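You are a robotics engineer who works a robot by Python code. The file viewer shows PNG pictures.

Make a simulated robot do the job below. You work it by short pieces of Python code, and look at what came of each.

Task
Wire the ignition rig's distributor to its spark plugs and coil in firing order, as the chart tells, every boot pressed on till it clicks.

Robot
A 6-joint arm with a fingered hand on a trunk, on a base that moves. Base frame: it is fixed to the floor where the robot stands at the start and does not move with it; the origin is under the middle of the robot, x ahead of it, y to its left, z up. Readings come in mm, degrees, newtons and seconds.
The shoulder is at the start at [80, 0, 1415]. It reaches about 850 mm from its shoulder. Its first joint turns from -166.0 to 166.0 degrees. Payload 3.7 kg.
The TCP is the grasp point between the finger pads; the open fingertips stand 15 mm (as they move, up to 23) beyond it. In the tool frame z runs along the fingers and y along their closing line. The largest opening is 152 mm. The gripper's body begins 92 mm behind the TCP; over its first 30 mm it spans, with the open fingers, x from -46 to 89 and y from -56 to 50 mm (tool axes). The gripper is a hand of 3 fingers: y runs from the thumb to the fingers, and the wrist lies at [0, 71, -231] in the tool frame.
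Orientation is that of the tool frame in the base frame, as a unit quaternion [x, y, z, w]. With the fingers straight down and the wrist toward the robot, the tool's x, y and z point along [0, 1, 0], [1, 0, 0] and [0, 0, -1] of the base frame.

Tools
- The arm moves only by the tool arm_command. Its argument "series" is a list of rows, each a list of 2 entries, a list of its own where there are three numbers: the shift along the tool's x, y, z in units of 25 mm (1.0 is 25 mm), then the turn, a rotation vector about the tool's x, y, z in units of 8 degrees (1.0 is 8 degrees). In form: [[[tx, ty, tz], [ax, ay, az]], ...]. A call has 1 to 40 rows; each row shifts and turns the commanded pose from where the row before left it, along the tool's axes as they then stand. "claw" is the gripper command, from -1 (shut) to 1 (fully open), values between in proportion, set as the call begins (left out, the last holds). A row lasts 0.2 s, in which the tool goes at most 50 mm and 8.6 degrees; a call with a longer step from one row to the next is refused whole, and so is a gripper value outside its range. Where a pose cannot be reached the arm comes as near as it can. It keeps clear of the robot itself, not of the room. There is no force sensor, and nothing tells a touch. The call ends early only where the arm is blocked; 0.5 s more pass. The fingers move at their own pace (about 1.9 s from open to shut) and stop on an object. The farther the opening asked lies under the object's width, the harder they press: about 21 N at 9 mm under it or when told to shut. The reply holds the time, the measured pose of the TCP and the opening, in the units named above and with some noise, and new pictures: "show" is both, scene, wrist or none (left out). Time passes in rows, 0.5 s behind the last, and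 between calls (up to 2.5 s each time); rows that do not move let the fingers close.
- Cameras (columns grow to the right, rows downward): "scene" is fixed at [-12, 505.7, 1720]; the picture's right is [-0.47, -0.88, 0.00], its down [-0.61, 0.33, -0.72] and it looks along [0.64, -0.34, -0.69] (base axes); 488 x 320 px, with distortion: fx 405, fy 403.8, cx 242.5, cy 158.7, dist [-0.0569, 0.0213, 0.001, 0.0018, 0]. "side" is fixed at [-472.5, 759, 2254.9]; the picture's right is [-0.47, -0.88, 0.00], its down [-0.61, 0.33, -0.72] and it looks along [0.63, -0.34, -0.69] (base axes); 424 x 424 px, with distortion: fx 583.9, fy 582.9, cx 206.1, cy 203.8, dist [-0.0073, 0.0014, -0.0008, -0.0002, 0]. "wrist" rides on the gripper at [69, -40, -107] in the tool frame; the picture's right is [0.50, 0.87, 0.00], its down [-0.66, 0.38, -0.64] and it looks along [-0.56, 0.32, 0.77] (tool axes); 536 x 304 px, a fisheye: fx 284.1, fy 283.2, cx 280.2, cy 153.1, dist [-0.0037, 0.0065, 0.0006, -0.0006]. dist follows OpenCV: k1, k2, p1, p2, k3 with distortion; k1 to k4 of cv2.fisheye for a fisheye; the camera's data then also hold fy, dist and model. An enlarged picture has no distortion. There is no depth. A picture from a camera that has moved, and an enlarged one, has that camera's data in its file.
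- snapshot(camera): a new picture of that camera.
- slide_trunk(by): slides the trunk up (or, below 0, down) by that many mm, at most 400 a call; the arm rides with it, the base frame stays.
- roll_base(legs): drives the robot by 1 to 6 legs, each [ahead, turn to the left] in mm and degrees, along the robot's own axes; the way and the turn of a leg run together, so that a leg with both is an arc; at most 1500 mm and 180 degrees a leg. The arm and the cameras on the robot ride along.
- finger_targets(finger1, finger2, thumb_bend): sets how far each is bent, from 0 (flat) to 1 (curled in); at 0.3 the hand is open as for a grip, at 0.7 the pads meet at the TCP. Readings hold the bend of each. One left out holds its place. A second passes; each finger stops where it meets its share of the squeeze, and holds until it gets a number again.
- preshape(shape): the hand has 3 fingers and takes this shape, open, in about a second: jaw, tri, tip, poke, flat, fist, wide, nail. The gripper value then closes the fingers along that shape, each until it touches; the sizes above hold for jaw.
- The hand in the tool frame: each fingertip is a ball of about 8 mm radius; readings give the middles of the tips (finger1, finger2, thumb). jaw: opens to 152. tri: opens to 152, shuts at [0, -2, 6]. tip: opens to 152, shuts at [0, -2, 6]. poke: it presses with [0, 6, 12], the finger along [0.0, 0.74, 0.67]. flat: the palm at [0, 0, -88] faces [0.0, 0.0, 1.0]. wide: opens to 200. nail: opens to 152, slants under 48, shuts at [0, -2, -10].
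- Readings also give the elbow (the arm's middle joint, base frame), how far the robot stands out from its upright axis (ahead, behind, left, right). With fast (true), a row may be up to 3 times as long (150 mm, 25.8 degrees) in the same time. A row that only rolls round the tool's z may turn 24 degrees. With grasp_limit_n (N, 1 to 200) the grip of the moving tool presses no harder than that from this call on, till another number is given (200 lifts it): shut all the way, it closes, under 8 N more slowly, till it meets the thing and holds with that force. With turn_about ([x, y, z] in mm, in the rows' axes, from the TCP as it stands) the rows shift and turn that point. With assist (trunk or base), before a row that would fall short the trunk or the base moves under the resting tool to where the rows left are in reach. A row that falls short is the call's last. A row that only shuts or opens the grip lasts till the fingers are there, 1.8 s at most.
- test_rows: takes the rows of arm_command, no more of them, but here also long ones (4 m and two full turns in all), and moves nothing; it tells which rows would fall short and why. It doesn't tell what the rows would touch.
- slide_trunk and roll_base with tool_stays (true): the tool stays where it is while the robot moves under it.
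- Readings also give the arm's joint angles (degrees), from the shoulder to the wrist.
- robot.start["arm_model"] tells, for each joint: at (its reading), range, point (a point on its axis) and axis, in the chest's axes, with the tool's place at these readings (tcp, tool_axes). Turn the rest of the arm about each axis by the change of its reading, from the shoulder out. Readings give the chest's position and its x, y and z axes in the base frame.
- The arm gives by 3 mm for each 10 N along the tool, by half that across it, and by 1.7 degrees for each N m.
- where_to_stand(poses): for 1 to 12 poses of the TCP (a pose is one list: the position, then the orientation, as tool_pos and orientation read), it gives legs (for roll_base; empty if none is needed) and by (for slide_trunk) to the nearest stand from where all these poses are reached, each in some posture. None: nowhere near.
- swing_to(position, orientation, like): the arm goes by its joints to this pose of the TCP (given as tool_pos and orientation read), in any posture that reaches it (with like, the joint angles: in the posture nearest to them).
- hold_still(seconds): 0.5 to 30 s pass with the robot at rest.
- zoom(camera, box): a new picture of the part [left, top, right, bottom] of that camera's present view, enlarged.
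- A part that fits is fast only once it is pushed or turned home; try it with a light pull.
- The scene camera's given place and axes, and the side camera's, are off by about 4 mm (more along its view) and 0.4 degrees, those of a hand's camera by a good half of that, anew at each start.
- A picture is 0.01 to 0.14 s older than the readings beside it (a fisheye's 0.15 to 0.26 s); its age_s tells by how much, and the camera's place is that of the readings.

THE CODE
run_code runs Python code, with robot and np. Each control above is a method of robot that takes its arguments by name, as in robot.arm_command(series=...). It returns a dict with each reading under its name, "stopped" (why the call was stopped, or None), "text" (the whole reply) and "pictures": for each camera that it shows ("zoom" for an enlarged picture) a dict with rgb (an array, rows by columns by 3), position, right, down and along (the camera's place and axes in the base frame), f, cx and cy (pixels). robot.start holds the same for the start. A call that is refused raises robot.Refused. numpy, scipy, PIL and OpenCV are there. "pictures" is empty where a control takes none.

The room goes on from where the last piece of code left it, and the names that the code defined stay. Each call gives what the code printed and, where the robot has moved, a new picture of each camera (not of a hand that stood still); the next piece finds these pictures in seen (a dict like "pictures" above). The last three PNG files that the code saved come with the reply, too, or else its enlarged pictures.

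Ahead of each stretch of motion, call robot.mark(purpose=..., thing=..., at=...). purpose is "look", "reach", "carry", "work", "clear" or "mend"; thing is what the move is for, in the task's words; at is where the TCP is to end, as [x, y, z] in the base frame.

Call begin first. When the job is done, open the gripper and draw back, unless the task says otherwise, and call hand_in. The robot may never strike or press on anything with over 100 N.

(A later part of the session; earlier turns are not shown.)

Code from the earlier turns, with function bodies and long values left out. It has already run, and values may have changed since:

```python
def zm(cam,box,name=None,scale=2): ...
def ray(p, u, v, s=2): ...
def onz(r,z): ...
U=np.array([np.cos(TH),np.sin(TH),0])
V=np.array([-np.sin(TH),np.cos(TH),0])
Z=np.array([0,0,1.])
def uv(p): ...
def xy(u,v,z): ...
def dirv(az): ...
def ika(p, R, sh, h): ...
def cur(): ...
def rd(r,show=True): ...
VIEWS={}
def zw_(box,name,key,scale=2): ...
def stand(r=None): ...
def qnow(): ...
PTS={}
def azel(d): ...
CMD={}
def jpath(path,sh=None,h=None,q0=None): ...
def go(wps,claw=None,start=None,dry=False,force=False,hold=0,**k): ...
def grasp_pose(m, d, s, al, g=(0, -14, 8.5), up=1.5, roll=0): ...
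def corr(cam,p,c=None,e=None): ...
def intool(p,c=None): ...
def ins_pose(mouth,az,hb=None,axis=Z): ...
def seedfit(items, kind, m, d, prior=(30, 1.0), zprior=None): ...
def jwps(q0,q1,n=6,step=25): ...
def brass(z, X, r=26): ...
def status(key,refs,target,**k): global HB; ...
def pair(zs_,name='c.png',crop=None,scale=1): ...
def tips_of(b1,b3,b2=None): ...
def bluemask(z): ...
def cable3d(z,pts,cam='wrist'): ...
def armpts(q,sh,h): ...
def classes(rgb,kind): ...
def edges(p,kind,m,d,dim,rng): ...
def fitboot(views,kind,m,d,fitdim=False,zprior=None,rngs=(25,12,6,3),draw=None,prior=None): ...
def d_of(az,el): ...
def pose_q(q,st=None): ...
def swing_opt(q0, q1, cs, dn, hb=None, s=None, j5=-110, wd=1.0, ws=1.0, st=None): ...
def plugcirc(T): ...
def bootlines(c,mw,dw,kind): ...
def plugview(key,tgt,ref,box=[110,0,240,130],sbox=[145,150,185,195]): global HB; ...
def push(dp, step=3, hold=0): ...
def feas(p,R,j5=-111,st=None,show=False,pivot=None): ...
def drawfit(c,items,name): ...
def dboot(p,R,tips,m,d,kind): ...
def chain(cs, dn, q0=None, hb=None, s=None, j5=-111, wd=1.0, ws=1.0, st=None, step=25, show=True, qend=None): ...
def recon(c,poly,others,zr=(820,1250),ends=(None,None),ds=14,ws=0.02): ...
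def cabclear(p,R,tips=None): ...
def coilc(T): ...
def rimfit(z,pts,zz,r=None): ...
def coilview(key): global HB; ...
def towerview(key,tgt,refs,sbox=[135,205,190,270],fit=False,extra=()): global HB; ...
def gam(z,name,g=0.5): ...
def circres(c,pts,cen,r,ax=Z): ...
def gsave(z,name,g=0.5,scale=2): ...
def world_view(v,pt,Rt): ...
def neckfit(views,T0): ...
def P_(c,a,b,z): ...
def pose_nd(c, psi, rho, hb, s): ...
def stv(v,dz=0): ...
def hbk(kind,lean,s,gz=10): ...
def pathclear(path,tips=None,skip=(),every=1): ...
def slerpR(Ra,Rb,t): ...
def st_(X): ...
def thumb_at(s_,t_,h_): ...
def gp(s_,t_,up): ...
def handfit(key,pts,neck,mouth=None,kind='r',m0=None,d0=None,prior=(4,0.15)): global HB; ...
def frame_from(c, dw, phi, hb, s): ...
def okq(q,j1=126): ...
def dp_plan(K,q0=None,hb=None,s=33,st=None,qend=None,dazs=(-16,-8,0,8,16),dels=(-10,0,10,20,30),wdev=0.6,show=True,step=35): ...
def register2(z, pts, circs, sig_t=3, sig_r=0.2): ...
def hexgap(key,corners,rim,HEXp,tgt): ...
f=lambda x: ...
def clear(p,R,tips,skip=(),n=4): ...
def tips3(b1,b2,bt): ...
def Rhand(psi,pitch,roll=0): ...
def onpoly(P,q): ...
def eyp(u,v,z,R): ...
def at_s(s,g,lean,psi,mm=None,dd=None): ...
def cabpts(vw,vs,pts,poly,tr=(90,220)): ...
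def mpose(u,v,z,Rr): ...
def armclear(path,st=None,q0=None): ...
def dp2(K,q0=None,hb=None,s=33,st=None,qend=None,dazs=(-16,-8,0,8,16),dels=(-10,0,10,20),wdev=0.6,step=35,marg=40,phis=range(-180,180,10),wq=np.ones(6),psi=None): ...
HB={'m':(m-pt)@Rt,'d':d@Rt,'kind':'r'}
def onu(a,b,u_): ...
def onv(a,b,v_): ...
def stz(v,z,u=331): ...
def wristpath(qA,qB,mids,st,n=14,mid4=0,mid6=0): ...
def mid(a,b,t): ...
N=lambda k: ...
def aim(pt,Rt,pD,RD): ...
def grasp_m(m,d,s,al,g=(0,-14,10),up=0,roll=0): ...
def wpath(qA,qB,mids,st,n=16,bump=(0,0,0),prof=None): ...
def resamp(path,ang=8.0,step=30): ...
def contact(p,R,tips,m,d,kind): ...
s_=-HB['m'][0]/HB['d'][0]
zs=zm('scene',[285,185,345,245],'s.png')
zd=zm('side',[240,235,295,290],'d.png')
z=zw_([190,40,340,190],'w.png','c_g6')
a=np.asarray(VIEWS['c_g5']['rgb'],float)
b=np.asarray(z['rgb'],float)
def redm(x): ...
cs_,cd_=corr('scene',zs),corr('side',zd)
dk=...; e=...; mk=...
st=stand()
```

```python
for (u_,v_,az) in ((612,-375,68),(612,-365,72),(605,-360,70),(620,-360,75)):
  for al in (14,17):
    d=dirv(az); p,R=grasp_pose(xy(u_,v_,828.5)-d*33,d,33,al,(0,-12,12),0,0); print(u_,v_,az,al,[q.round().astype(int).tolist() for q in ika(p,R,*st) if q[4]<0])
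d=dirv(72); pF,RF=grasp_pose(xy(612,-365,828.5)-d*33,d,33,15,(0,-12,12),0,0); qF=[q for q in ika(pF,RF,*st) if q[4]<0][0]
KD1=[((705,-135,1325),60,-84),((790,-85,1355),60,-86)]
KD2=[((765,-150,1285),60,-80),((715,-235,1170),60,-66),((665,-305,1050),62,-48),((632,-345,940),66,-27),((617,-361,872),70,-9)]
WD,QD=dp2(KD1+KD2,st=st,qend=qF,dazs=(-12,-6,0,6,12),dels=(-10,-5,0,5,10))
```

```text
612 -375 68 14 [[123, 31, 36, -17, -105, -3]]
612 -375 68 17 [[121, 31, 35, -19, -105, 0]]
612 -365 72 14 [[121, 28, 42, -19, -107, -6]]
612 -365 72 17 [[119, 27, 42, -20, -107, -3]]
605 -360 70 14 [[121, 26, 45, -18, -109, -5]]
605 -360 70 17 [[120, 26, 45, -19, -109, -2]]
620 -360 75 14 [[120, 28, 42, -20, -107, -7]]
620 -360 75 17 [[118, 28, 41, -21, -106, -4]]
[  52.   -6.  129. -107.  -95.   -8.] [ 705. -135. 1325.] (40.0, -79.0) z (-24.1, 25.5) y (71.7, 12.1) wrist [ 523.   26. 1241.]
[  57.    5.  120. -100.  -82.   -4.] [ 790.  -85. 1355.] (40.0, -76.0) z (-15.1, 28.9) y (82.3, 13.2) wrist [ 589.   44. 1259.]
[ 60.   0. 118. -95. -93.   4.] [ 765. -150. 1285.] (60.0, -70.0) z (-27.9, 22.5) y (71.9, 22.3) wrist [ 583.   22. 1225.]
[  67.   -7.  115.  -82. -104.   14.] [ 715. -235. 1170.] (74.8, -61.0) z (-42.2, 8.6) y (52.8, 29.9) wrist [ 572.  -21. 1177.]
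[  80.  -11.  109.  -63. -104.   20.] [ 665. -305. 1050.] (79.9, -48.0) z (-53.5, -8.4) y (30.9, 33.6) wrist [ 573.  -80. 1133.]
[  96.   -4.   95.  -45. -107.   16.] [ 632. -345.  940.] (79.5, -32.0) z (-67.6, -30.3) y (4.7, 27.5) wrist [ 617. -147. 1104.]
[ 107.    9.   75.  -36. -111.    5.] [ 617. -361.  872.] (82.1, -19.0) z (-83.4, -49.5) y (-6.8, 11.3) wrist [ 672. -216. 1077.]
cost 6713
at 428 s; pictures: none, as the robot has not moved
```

```python
robot.mark(purpose='mend',thing='lead 1, lay it down to grip the red boot deeper',at=pF.round().tolist())
w0=(WD[0][0]+Z*12-U*15,WD[0][1],20); w1=(WD[1][0],WD[1][1],22)
go([w0,w1],start=(CMD['p'],CMD['R']))
z=zw_([190,40,340,190],'w.png','c_g7'); drawfit(intool(z),[('r',HB['m'],HB['d'])],'w.png')
```

```text
rows 10 nan 0 min [  41.  -19.  120. -110. -110.  -13.] max [  57.    5.  135. -100.  -82.   -4.] end [  57.    5.  120. -100.  -82.   -4.] maxstep 3.0
t 430.6 stop None pos [754.1, 186.9, 1355.2] uv [ 773.1   -76.89 1355.2 ] q [57.0, 5.1, 0.0, 120.4, -100.2, -81.8, -4.8] bend [0.67, 0.67, 0.67] tips [[12.5, 7.2, 6.4], [-11.3, 7.5, 7.7], [-0.3, -17.8, 8.9]] w 12.6 chest [392.2, -78.4, 1473.2] base [390.9, -80.9, 111.0]
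   err uv [-1.69, -0.15, 1.02] rot(tool) [0.17, -0.07, -0.07]
at 431 s; pictures: scene, wrist, side, w.png
```

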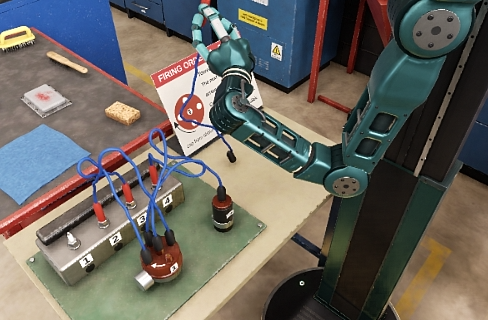

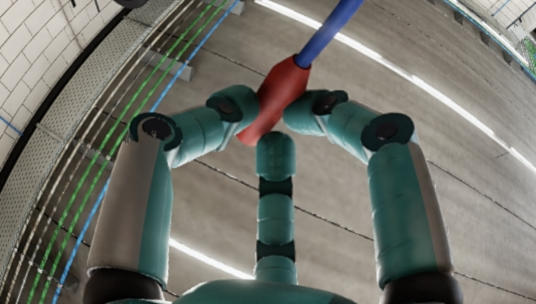

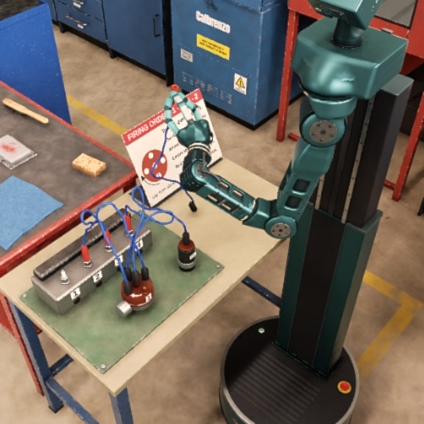

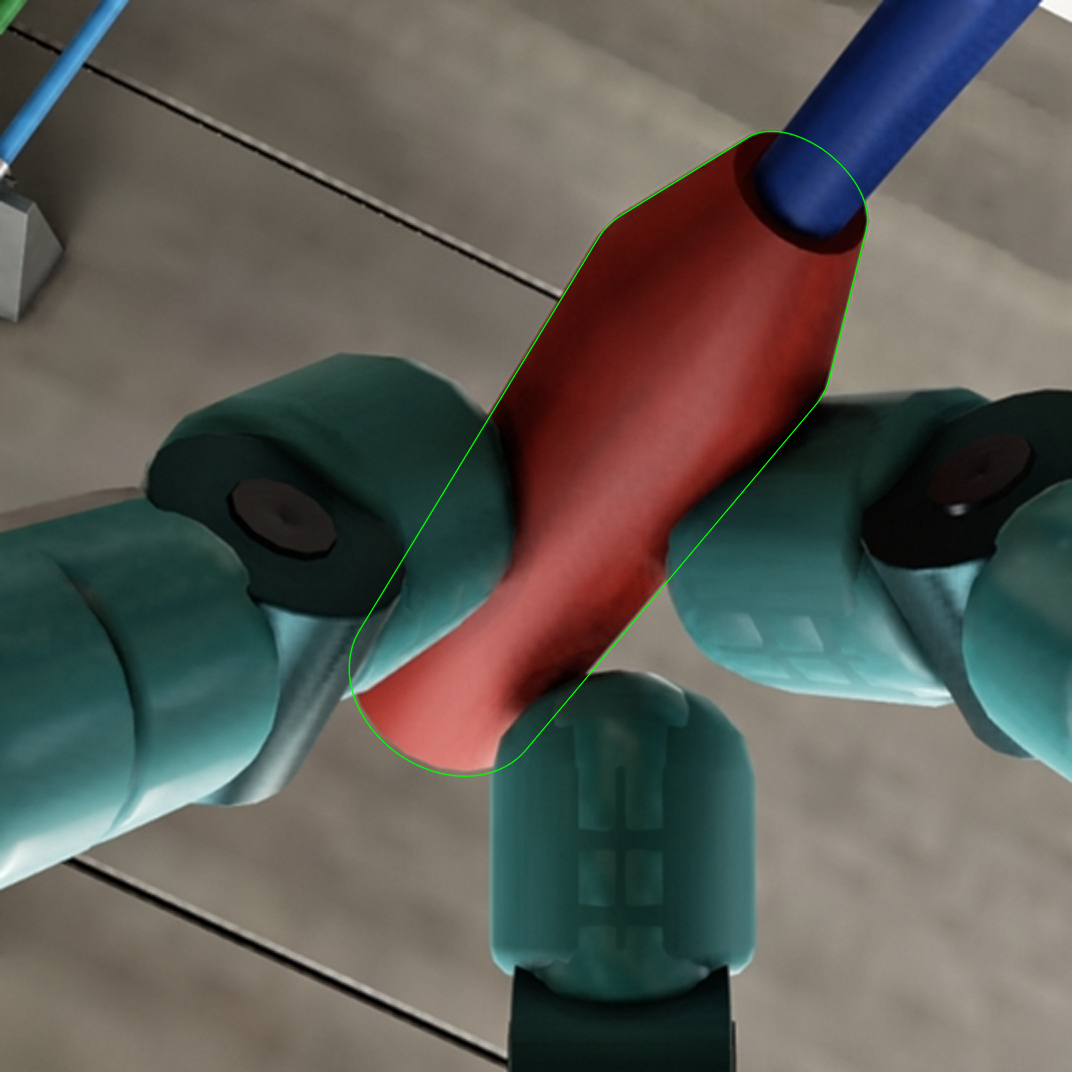

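```python
zs=zm('scene',[165,75,285,195],'s.png'); zd=zm('side',[150,130,240,220],'d.png')
```

```text
at 434 s; pictures: s.png, d.png
```

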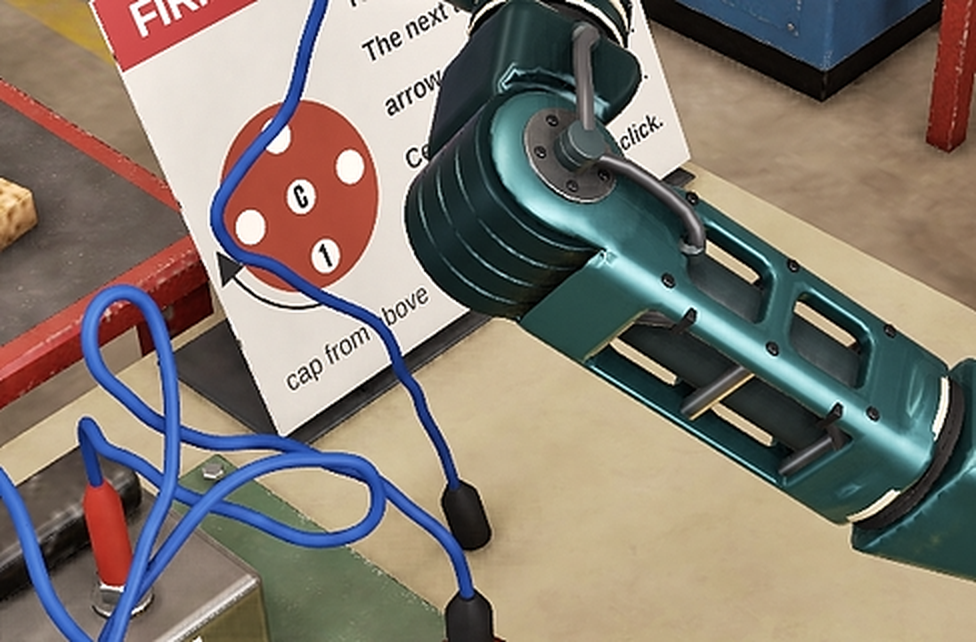

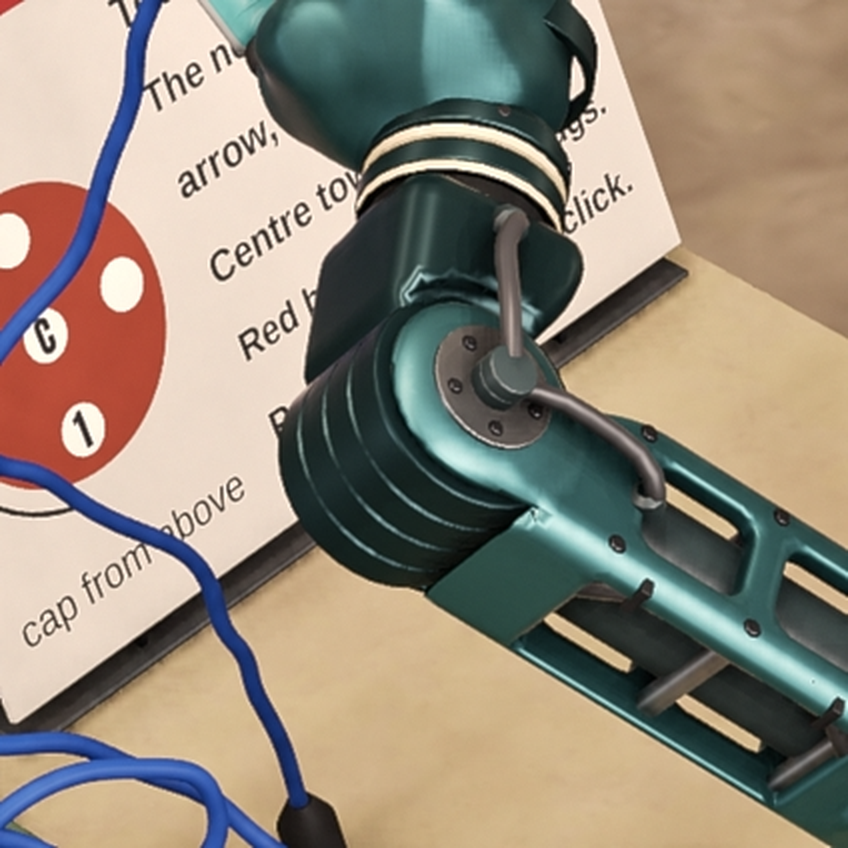

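```python
wps=[(w[0],w[1],32) for w in WD[2:]]+[(pF+Z*20,slerpR(WD[-1][1],RF,0.8),14),(pF+Z*7,RF,7)]
path=go(wps,dry=True,start=(CMD['p'],CMD['R']))
if path:
    print(pathclear(path),armclear(path))
    go(wps,start=(CMD['p'],CMD['R']))
    z=zw_([190,40,340,190],'w.png','c_g8'); drawfit(intool(z),[('r',HB['m'],HB['d'])],'w.png')
```

```text
rows 25 nan 0 min [  57.  -10.   46. -100. -113.   -6.] max [121.  27. 120. -20. -82.  20.] end [ 121.   27.   46.  -20. -110.   -6.] maxstep 7.0
[('table', (10.7, 25)), ('chart', (44.0, 0)), ('cab_e', (109, 8)), ('cab_b', (128, 13)), ('coil', (137.3, 13)), ('board', (163.2, 17)), ('can', (165.5, 15))] [('e', (116, 8)), ('coil', (120, 13)), ('b', (135, 13)), ('a', (182, 0))]
rows 25 nan 0 min [  57.  -10.   46. -100. -113.   -6.] max [121.  27. 120. -20. -82.  20.] end [ 121.   27.   46.  -20. -110.   -6.] maxstep 7.0
t 439.2 stop None pos [711.4, -136.4, 849.2] uv [ 624.42 -367.14  849.2 ] q [120.7, 26.4, 0.0, 46.5, -20.1, -110.3, -6.7] bend [0.68, 0.68, 0.71] tips [[10.4, 5.6, 6.3], [-10.4, 6.1, 6.1], [0.2, -5.6, 3.9]] w 0.8 chest [392.7, -79.0, 1472.6] base [390.9, -80.9, 111.0]
   err uv [0.05, -1.38, 2.11] rot(tool) [0.02, 0.05, -0.2]
at 439 s; pictures: scene, wrist, side, w.png
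```

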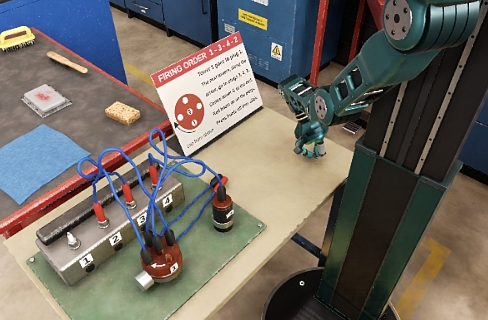

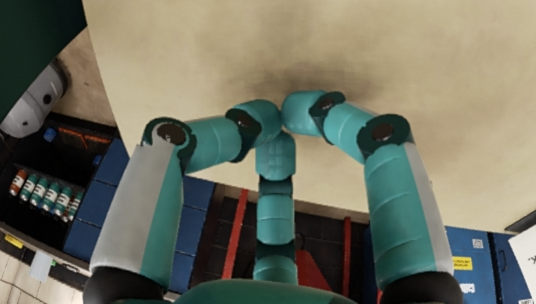

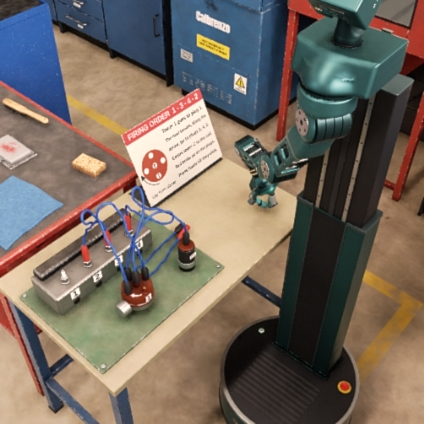

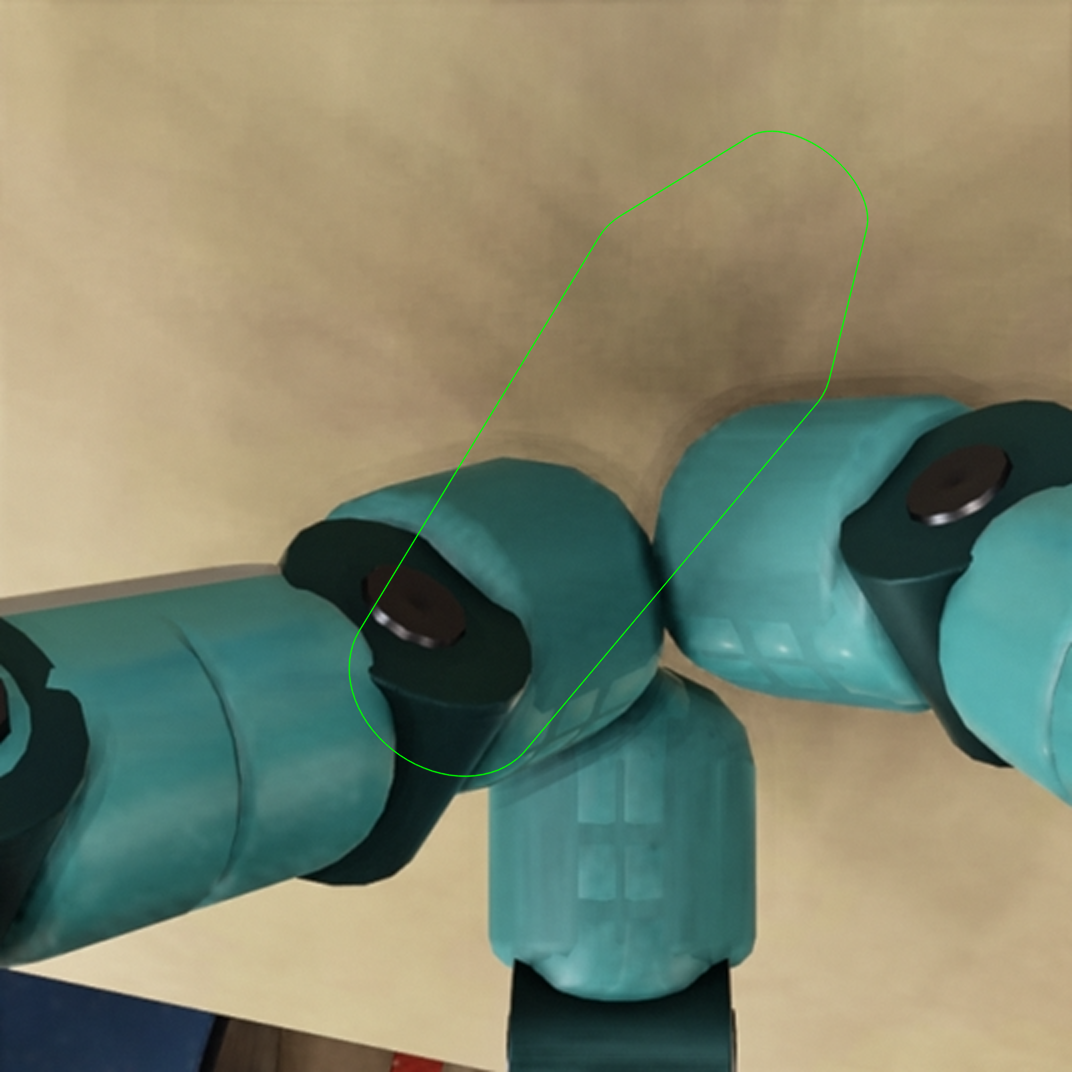

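```python
zs=zm('scene',[130,140,260,270],'s.png'); zd=zm('side',[115,190,215,290],'d.png'); VIEWS['c_f_s']=zs; VIEWS['c_f_d']=zd
zs2=zm('scene',[185,155,250,220],'a.png'); VIEWS['c_f_s2']=zs2
```

```text
at 439 s; pictures: s.png, d.png, a.png
```

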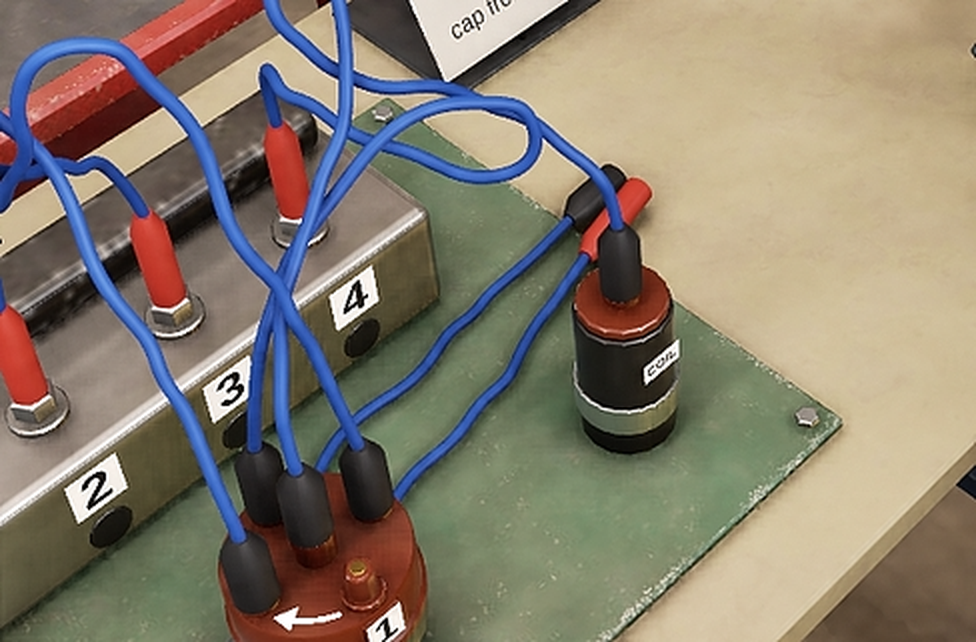

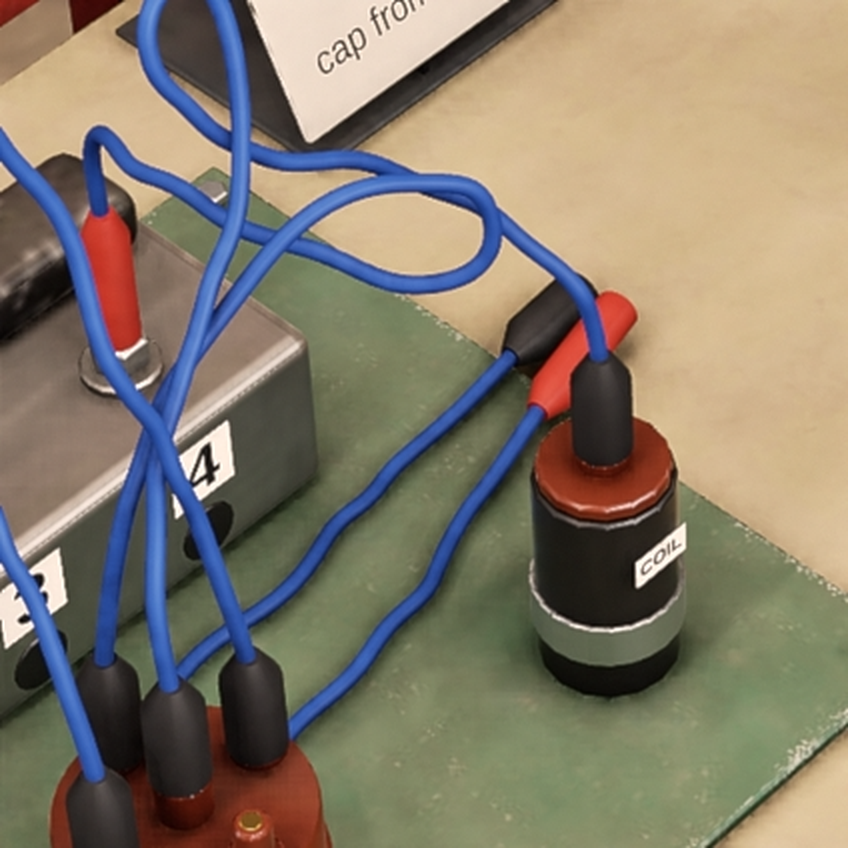

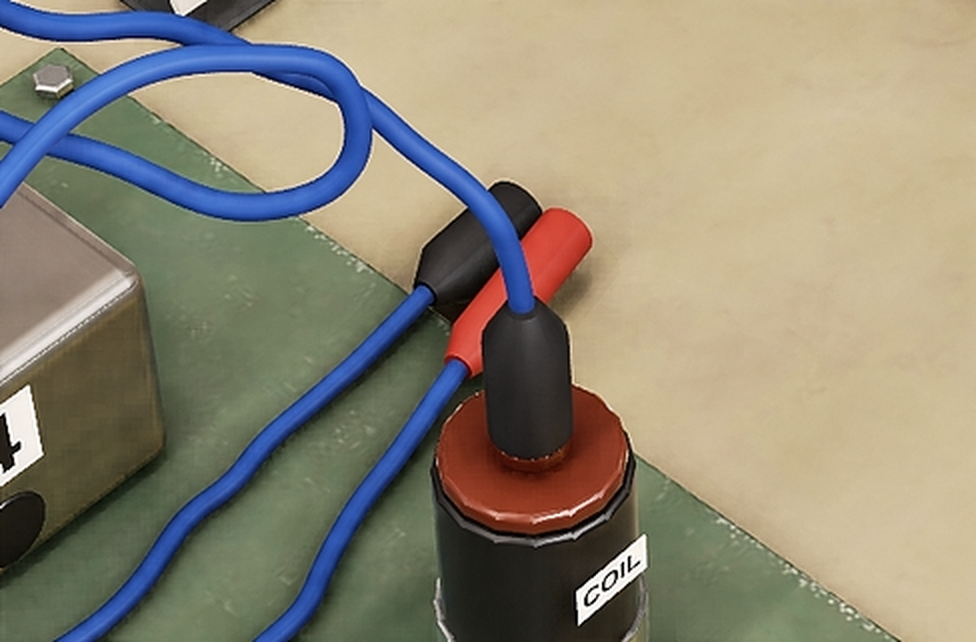

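```python
c1,c2=corr('scene',VIEWS['c_f_s2']),corr('side',VIEWS['c_f_d'])
redF=[(c1,[(453,325),(480,293),(543,213),(560,208),(580,217),(592,238),(588,250),(562,283),(446,352)],(459,366),None),
      (c2,[(532,378),(560,343),(598,296),(615,292),(632,304),(636,320),(615,348),(570,405),(552,417)],(538,409),None)]
blkF=[(c1,[(421,250),(455,220),(492,187),(510,182),(530,191),(541,208),(416,275),(455,315)],(424,294),None),
      (c2,[(510,322),(540,293),(562,275),(504,345),(535,367)],(510,358),None)]
for zp in (830,833):
    m1,d1,e=seedfit(redF,'r',xy(745,-110,830),d_of(100,3),prior=(40,0.5),zprior=(zp,0.7,0.1)); print(uv(m1),uv(m1+d1*64.6),azel(d1),e)
m2,d2,e=seedfit(blkF,'k',xy(770,-110,830),d_of(90,0),prior=(40,0.5),zprior=(830,0.7,0.1)); print(uv(m2),uv(m2+d2*46.5),azel(d2),e)
drawfit(c1,[('r',m1,d1),('k',m2,d2)],'a.png'); drawfit(c2,[('r',m1,d1),('k',m2,d2)],'d.png')
c0=corr('scene',VIEWS['c_f_s'])
print('edge',[uv(onz(ray(c1,*q),824.5)).round(1).tolist() for q in [(160,130),(300,222),(400,290),(700,502),(860,620)]])
print('red strand',[uv(onz(ray(c0,*q),828)).round().tolist() for q in [(585,255),(550,300),(520,345),(505,380),(470,410),(440,450),(400,492)]])
print('blk strand',[uv(onz(ray(c0,*q),828)).round().tolist() for q in [(568,224),(520,268),(480,305),(450,332),(420,372),(370,410),(335,445),(320,468)]])
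```

```text
[ 771.04 -109.33  829.33] [755.18 -46.72 830.67] (104.2, 1.2) 0.39
[ 769.1  -107.38  832.15] [753.06 -44.83 833.82] (104.4, 1.5) 0.4
[ 786.92 -105.31  829.94] [782.2  -59.05 830.3 ] (95.8, 0.5) 1.08
edge [[901.4, -57.4, 824.5], [838.6, -59.6, 824.5], [794.8, -60.4, 824.5], [669.9, -60.5, 824.5], [607.2, -59.3, 824.5]]
red strand [[758.0, -49.0, 828.0], [748.0, -10.0, 828.0], [737.0, 25.0, 828.0], [725.0, 48.0, 828.0], [724.0, 76.0, 828.0], [716.0, 105.0, 828.0], [711.0, 138.0, 828.0]]
blk strand [[784.0, -60.0, 828.0], [780.0, -16.0, 828.0], [776.0, 20.0, 828.0], [774.0, 46.0, 828.0], [765.0, 77.0, 828.0], [765.0, 113.0, 828.0], [761.0, 142.0, 828.0], [755.0, 157.0, 828.0]]
at 439 s; pictures: a.png, d.png
```

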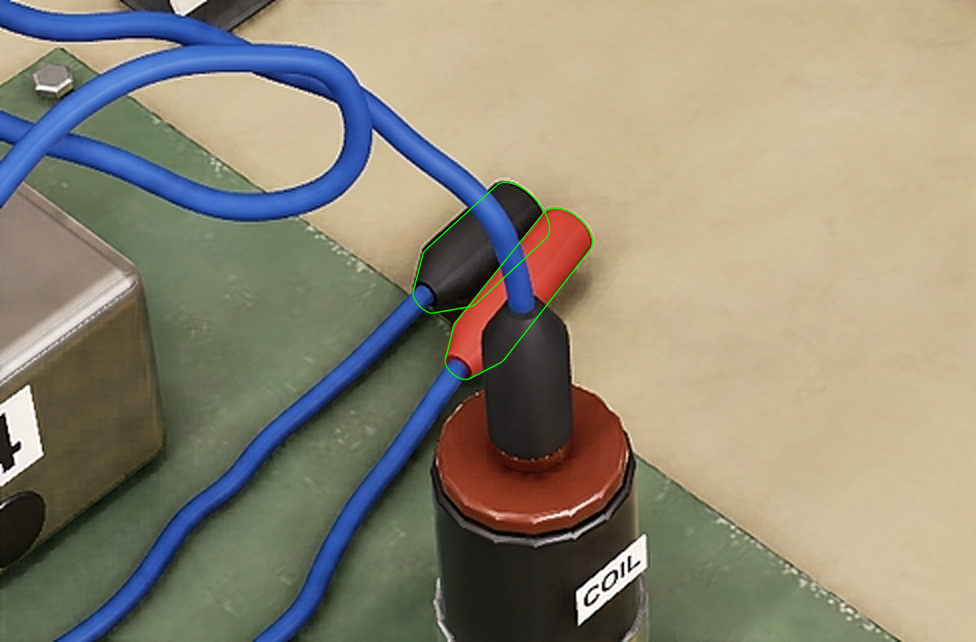

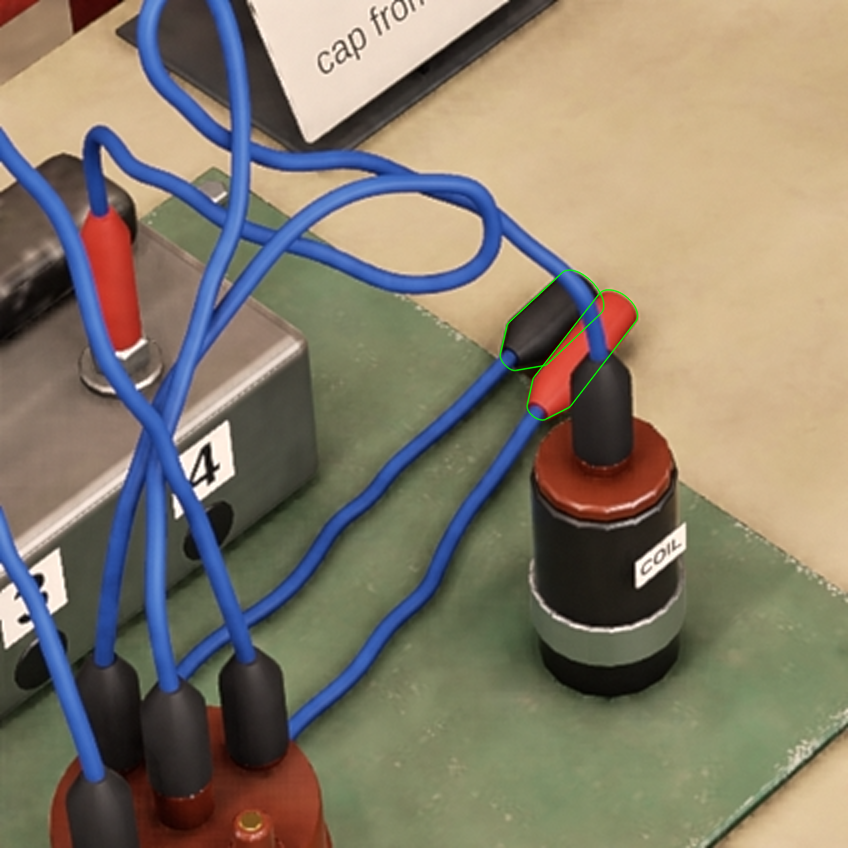

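```python
mr=xy(768,-106.5,833.5); dr=d_of(104,0.5); mk,dk=m2,d2
st=stand(); tp=tips3(0.688,0.688,0.55)
def rep(p,R,zs_=(1473,1440,1410,1380,1350)):
    o=[]
    for z_ in zs_:
        s=[q.round().astype(int).tolist() for q in ika(p,R,st[0]+Z*(z_-st[0][2]),st[1]) if q[4]<0]
        if s: o.append((z_,s[0]))
    return o[:2]
for al in (8,14):
  for roll in (-8,0):
    for s_ in (33,72):
        c=mr+dr*s_; d=dirv(92); p,R=grasp_pose(c-d*33,d,33,al,(0,-14,9),0,roll)
        print('N',al,roll,s_,rep(p,R),clear(p,R,tp,n=2),min(cabclear(p,R,tp).values()))
for al in (8,14):
    for s_ in (33,66):
        c=mr+dr*s_; d=dirv(100); p,R=grasp_m(c-d*33,d,33,al,(0,-14,9),0,0)
        print('M',al,s_,[q.round().astype(int).tolist() for q in ika(p,R,*st)],clear(p,R,tp,n=2),min(cabclear(p,R,tp).values()))
```

```text
N 8 -8 33 [(1440, [81, 38, 35, -2, -105, 12]), (1410, [81, 34, 49, -2, -116, 12])] {'board': 5.6, 'table': 6.5} 49
N 8 -8 72 [(1440, [76, 37, 36, 1, -106, 17]), (1410, [76, 34, 49, 1, -116, 17])] {'board': 0.8, 'table': 6.8} 31
N 8 0 33 [(1380, [81, 43, 36, -1, -120, 11]), (1350, [81, 41, 48, -1, -129, 10])] {'board': 2.9, 'table': 8.4} 56
N 8 0 72 [(1380, [77, 43, 37, 2, -120, 16]), (1350, [77, 40, 48, 2, -129, 16])] {'board': 2.7, 'table': 8.7} 43
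N 14 -8 33 [(1440, [78, 41, 26, -4, -102, 18]), (1410, [78, 36, 44, -5, -114, 17])] {'board': 4.5, 'table': 6.4} 51
N 14 -8 72 [(1440, [73, 42, 25, -2, -101, 22]), (1410, [73, 36, 44, -2, -114, 22])] {'board': 0.8, 'table': 6.8} 25
N 14 0 33 [(1380, [79, 46, 29, -4, -117, 15]), (1350, [79, 42, 43, -5, -127, 14])] {'board': 1.9, 'table': 7.3} 53
N 14 0 72 [(1380, [74, 46, 28, -1, -117, 20]), (1350, [74, 42, 43, -1, -128, 20])] {'board': 1.6, 'table': 7.6} 21
M 8 33 [[79, 8, 75, -11, -43, -176], [79, 8, 75, 169, 43, 4]] {'board': 4.3, 'table': 8.4} 33
M 8 66 [[74, 8, 75, -16, -44, -168], [74, 8, 75, 164, 44, 12]] {'board': 2.7, 'table': 8.7} 1
M 14 33 [[75, 8, 73, 158, 44, 12], [75, 8, 73, -22, -44, -168]] {'board': 2.8, 'table': 7.3} 14
M 14 66 [[70, 9, 72, -26, -46, -161], [70, 9, 72, 154, 46, 19]] {'board': 1.6, 'table': 7.6} -18
at 439 s; pictures: none, as the robot has not moved
```

```python
ZS=1434; stN=(st[0]+Z*(ZS-st[0][2]),st[1])
for az in (98,104):
 for al,roll in ((10,-6),(12,-8),(14,-8),(12,-10)):
    o=[]
    for s_,up in ((33,0),(72,3),(72,45)):
        c=mr+dr*s_+Z*up; d=dirv(az); p,R=grasp_pose(c-d*33,d,33,al,(0,-15.5,10.5),0,roll)
        s=[q.round().astype(int).tolist() for q in ika(p,R,*stN) if q[4]<0]
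        cl=clear(p,R,tp,n=20); o.append((s[0][2:5:2] if s else None,cl['can'],min(cabclear(p,R,tp).values())))
    print(az,al,roll,o)
for lean in (10,13):
    hb_=hbk('r',lean,33,11)
    for psi in (-62,-52,-42):
        print(lean,psi,[[q.round().astype(int).tolist() for q in ika(*ins_pose(PTS['P1']+Z*dz,psi,hb_),*stz(246,ZS)) if q[4]<0] for dz in (-38,14)],clear(*ins_pose(PTS['P1']-Z*31,psi,hb_),tp,skip=('P1',),n=2))
```

```text
98 10 -6 [([31, -106], 8.4, 47), ([33, -108], 11.0, 30), ([51, -122], 29.8, 15)]
98 12 -8 [([38, -108], 3.3, 49), ([39, -109], 8.6, 25), ([55, -122], 27.2, 9)]
98 14 -8 [([36, -107], 3.0, 48), ([37, -108], 10.3, 22), ([53, -121], 25.5, 7)]
98 12 -10 [([44, -109], -0.4, 48), ([45, -110], 5.4, 19), ([59, -122], 26.3, 6)]
104 10 -6 [([35, -107], 1.0, 41), ([36, -109], 1.7, 28), ([53, -122], 34.2, 14)]
104 12 -8 [([41, -109], -5.1, 43), ([42, -110], -2.0, 21), ([57, -122], 31.6, 8)]
104 14 -8 [([40, -108], -6.7, 44), ([40, -109], -1.0, 17), ([56, -122], 29.5, 4)]
104 12 -10 [([47, -110], -8.6, 43), ([47, -111], -5.4, 16), ([61, -122], 30.6, 4)]
10 -62 [[[51, 34, 22, -100, -63, -139]], [[51, 23, 55, -88, -61, -164]]] {'P1hex': 14.5, 'block': 16.2}
10 -52 [[[52, 18, 50, -98, -51, -152]], [[52, 14, 69, -86, -50, -171]]] {'P1hex': 14.5, 'block': 17.1}
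10 -42 [[[55, 10, 63, -100, -38, -156]], [[55, 7, 79, -83, -38, -177]]] {'P1hex': 14.5, 'block': 17.4}
13 -62 [[[51, 29, 36, -93, -60, -147]], [[51, 22, 59, -83, -61, -167]]] {'P1hex': 15.3, 'block': 18.6}
13 -52 [[[53, 17, 56, -92, -49, -157]], [[53, 13, 73, -80, -50, -175]]] {'P1hex': 15.3, 'block': 19.3}
13 -42 [[[56, 9, 67, -92, -36, -162]], [[56, 6, 82, -75, -38, 178]]] {'P1hex': 15.3, 'block': 19.5}
at 439 s; pictures: none, as the robot has not moved
```

```python
tp=tips3(0.688,0.688,0.54); AZ,AL,RO=93,11,-6
def gp(s_,up,gy=-16.0,az=None):
    c=mr+dr*s_+Z*up; d=dirv(az or AZ); return grasp_pose(c-d*33,d,33,AL,(0,gy,10.5),0,RO)
stN=(st[0]-Z*42,st[1])
for s_,up in ((72,3),(62,3),(52,3),(42,2),(33,0)):
    p,R=gp(s_,up); print(s_,[q.round().astype(int).tolist() for q in ika(p,R,*stN) if q[4]<0],clear(p,R,tp,n=3),min(cabclear(p,R,tp).values()),contact(p,R,tp,mk,dk,'k'),contact(p,R,tp,mr,dr,'r'))
pE,RE=gp(72,3+42); p0,R0c=CMD['p'],CMD['R']
wps=[(p0+Z*14+V*25+U*22,slerpR(R0c,RE,0.15),22),(xy(735,-200,882),slerpR(R0c,RE,0.65),35),(pE-V*45+Z*2,RE,30),(pE,RE,18)]
path=go(wps,dry=True,start=(p0,R0c))
if path: print(pathclear(path,tp),armclear(path)); print(jpath(path).round()[:,4])
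```

```text
72 [[75, 41, 31, -1, -107, 18]] {'board': 6.1, 'table': 12.1, 'block': 18.9} 31 (np.float64(11.4), 19, 34, [-68, -36]) (np.float64(5.5), 18, 53, [-146, -30])
62 [[76, 41, 31, -1, -107, 17]] {'board': 6.0, 'table': 12.0, 'can': 17.4} 37 (np.float64(4.0), 19, 34, [-63, -49]) (np.float64(4.5), 18, 49, [-166, -32])
52 [[77, 41, 31, -2, -107, 16]] {'board': 5.9, 'table': 11.9, 'can': 15.7} 43 (np.float64(-1.5), 18, 34, [-48, -57]) (np.float64(4.5), 18, 39, [-166, -32])
42 [[78, 41, 30, -3, -107, 15]] {'board': 6.2, 'table': 10.8, 'can': 15.3} 50 (np.float64(-4.9), 18, 33, [7, -73]) (np.float64(4.0), 18, 29, [-166, -30])
33 [[79, 42, 29, -3, -106, 14]] {'board': 5.8, 'table': 8.8, 'can': 16.1} 54 (np.float64(-7.6), 0, 34, [-72, -44]) (np.float64(3.1), 18, 20, [-166, -25])
rows 14 nan 0 min [  75.   25.   31.  -20. -117.   -6.] max [ 120.   41.   54.   -1. -107.   18.] end [  75.   41.   31.   -1. -107.   18.] maxstep 5.0
TEST: would fall short: row 4 (row 4: joint 5 at its end (1 is at the shoulder); short by 23.0 mm and 1.0 degrees; another posture of the arm reaches the last pose; with assist the robot looks for a place from which the rows are in reach)
at 439 s; pictures: scene, wrist, side
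```

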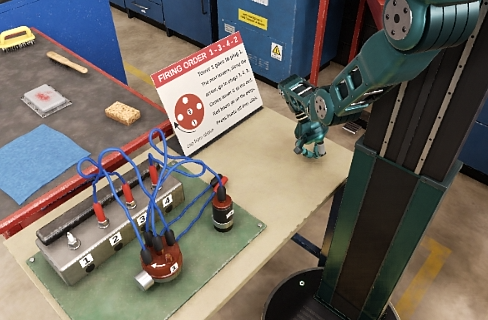

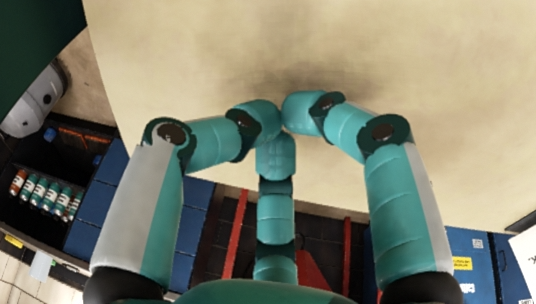

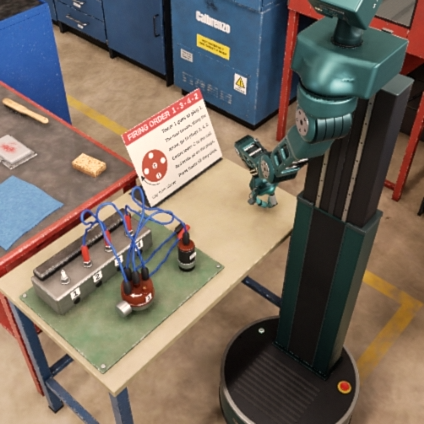

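```python
qE=[q for q in ika(pE,RE,*st) if q[4]<0][0]; q0=qnow()
wps=jwps(q0,qE,n=8,step=35); wps[-1]=(pE,RE,25)
path=go(wps,dry=True,start=(p0,R0c))
if path:
    print(pathclear(path,tp),armclear(path)); print([ (contact(p,R,tp,mr,dr,'r')[0],contact(p,R,tp,mk,dk,'k')[0]) for p,R in path[-5:]])
    robot.mark(purpose='mend',thing='red boot of lead 1, pick it up again',at=gp(33,0)[0].round().tolist())
    rd(robot.finger_targets(finger1=0.688,finger2=0.688,thumb_bend=0.54))
    go(wps,start=(p0,R0c))
    z=zw_([170,0,370,200],'w.png','c_q1')
```

```text
rows 12 nan 0 min [  75.   26.   31.  -20. -110.   -6.] max [ 120.   41.   46.   -1. -107.   18.] end [  75.   41.   31.   -1. -107.   18.] maxstep 4.0
[('table', (11.7, 0)), ('cab_b', (16, 12)), ('can', (25.2, 12)), ('block', (25.4, 12)), ('coil', (28.5, 10)), ('chart', (44.0, 9)), ('board', (45.0, 11))] [('b', (34, 12)), ('e', (67, 12)), ('chart', (93, 9)), ('coil', (120, 12))]
[(np.float64(27.5), np.float64(32.4)), (np.float64(22.0), np.float64(26.6)), (np.float64(27.3), np.float64(28.6)), (np.float64(32.4), np.float64(35.7)), (np.float64(39.7), np.float64(44.7))]
t 440.4 stop None pos [711.2, -136.3, 849.2] uv [ 624.27 -366.98  849.2 ] q [120.7, 26.4, 0.0, 46.5, -20.1, -110.3, -6.7] bend [0.68, 0.68, 0.54] tips [[9.7, 5.8, 6.3], [-10.4, 6.1, 6.1], [0.7, -37.4, 5.7]] w 30.2 chest [392.5, -78.9, 1472.6] base [390.9, -80.9, 111.0]
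rows 12 nan 0 min [  75.   26.   31.  -20. -110.   -6.] max [ 120.   41.   46.   -1. -107.   18.] end [  75.   41.   31.   -1. -107.   18.] maxstep 4.0
t 443.4 stop None pos [733.1, 224.0, 893.5] uv [765.76 -34.9  893.5 ] q [75.1, 40.2, 0.0, 33.2, -1.0, -108.7, 17.6] bend [0.68, 0.68, 0.54] tips [[9.7, 5.8, 6.3], [-10.4, 6.1, 6.1], [0.7, -37.4, 5.7]] w 30.2 chest [392.7, -78.6, 1472.6] base [390.9, -80.9, 111.0]
   err uv [0.47, -1.03, 2.45] rot(tool) [-0.13, 0.03, -0.27]
at 443 s; pictures: scene, wrist, side, w.png
```

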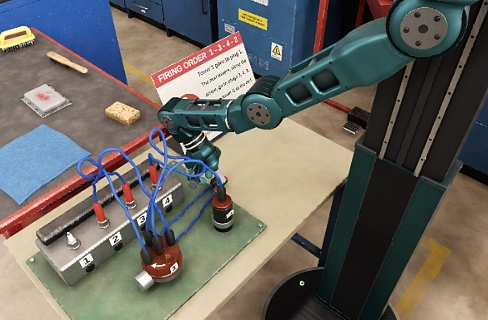

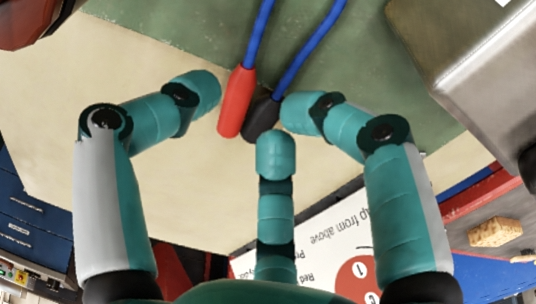

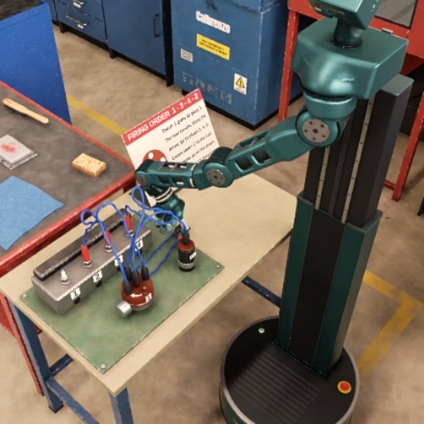

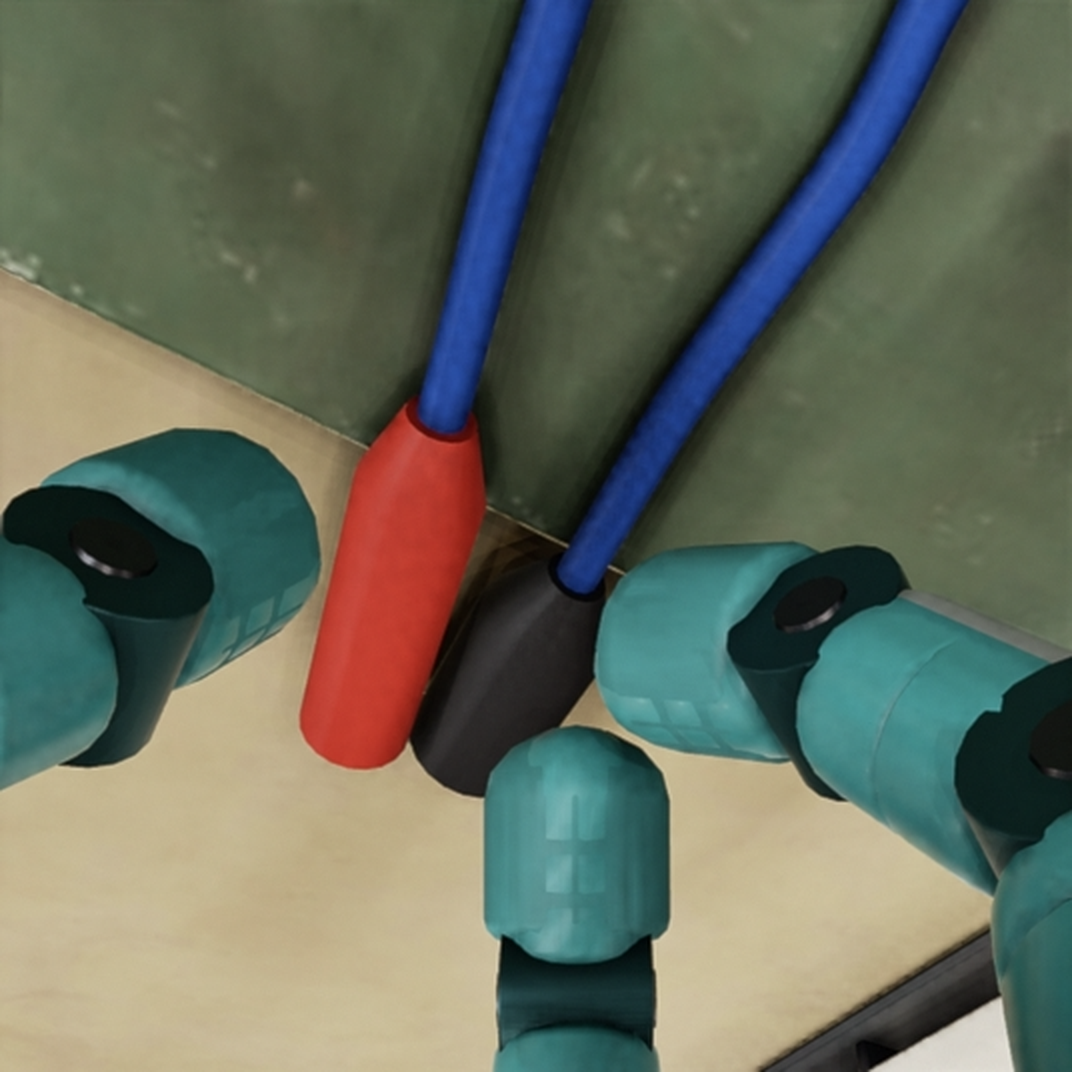

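```python
z=zw_([205,55,300,150],'w.png','c_q1b')
```

```text
at 443 s; pictures: w.png
```

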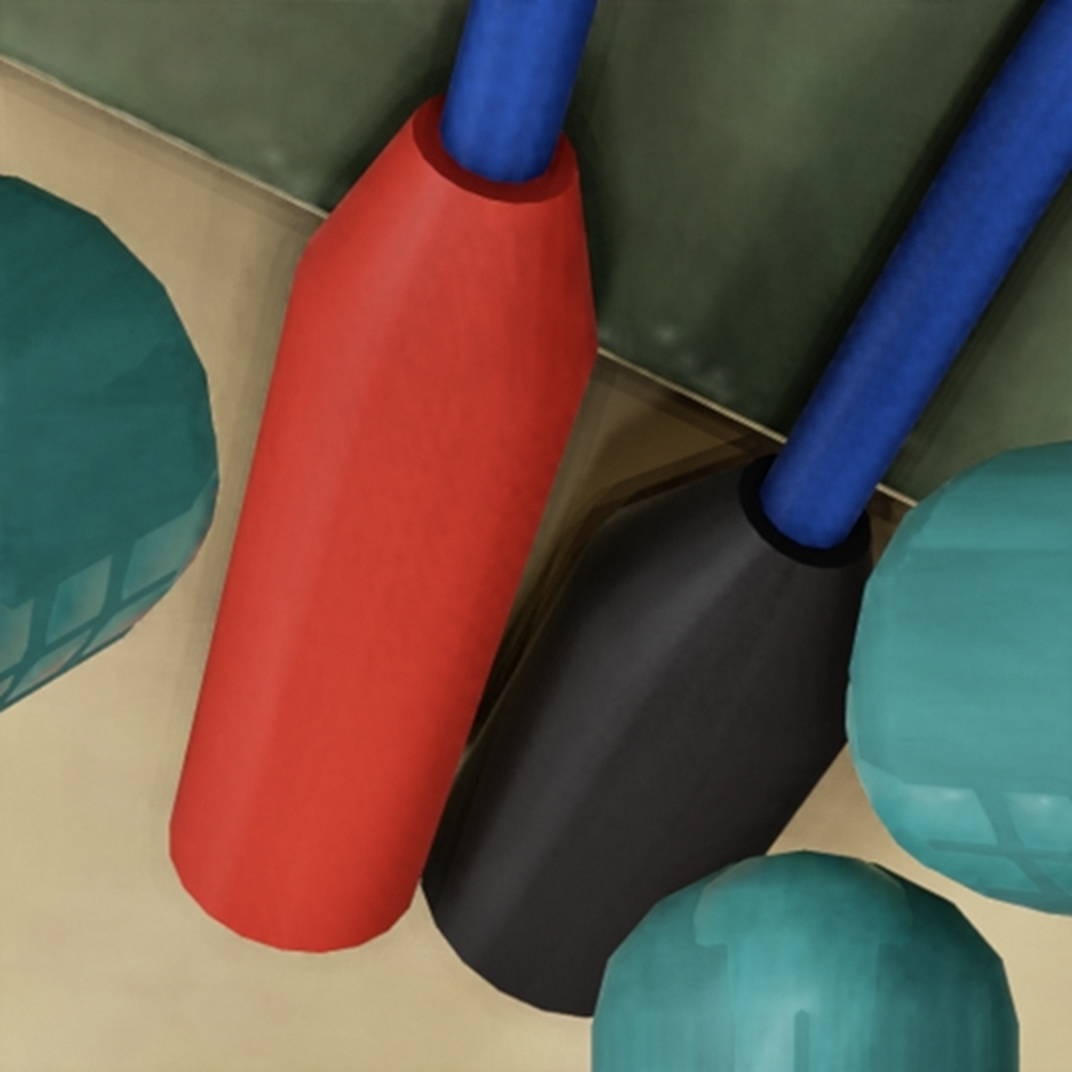

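```python
p,R=cur(); v=world_view(z,p,R)
m1,d1,e=seedfit([(v,[(410,120),(360,180),(308,242),(296,280),(255,460),(210,650),(170,830),(176,868),(215,920),(270,947),(325,952),(380,935),(410,905),(460,770),(530,560),(596,350),(596,320),(585,230),(578,170)],(496,147),None)],'r',mr,dr,prior=(8,0.2)); print(uv(m1),uv(m1+d1*64.6),azel(d1),e)
m2,d2,e=seedfit([(v,[(423,885),(440,935),(480,980),(535,1008),(585,1017),(770,848),(835,760),(480,760),(540,635),(590,540),(625,510),(740,465)],(806,510),None)],'k',mk,dk,prior=(8,0.2)); print(uv(m2),uv(m2+d2*46.5),azel(d2),e)
drawfit(v,[('r',m1,d1),('k',m2,d2)],'a.png')
print([uv(onz(ray(v,*q),825.7)).round(1).tolist() for q in [(5,58),(320,213),(605,353),(780,440),(910,503)]])
```

```text
[ 766.57 -107.39  835.49] [750.79 -44.77 837.2 ] (104.2, 1.5) 0.47
[ 789.21 -109.62  827.8 ] [783.05 -63.58 829.88] (97.6, 2.6) 1.26
[[726.3, -62.6, 825.7], [746.8, -62.5, 825.7], [767.0, -62.5, 825.7], [780.5, -62.5, 825.7], [790.9, -62.4, 825.7]]
at 443 s; pictures: a.png
```

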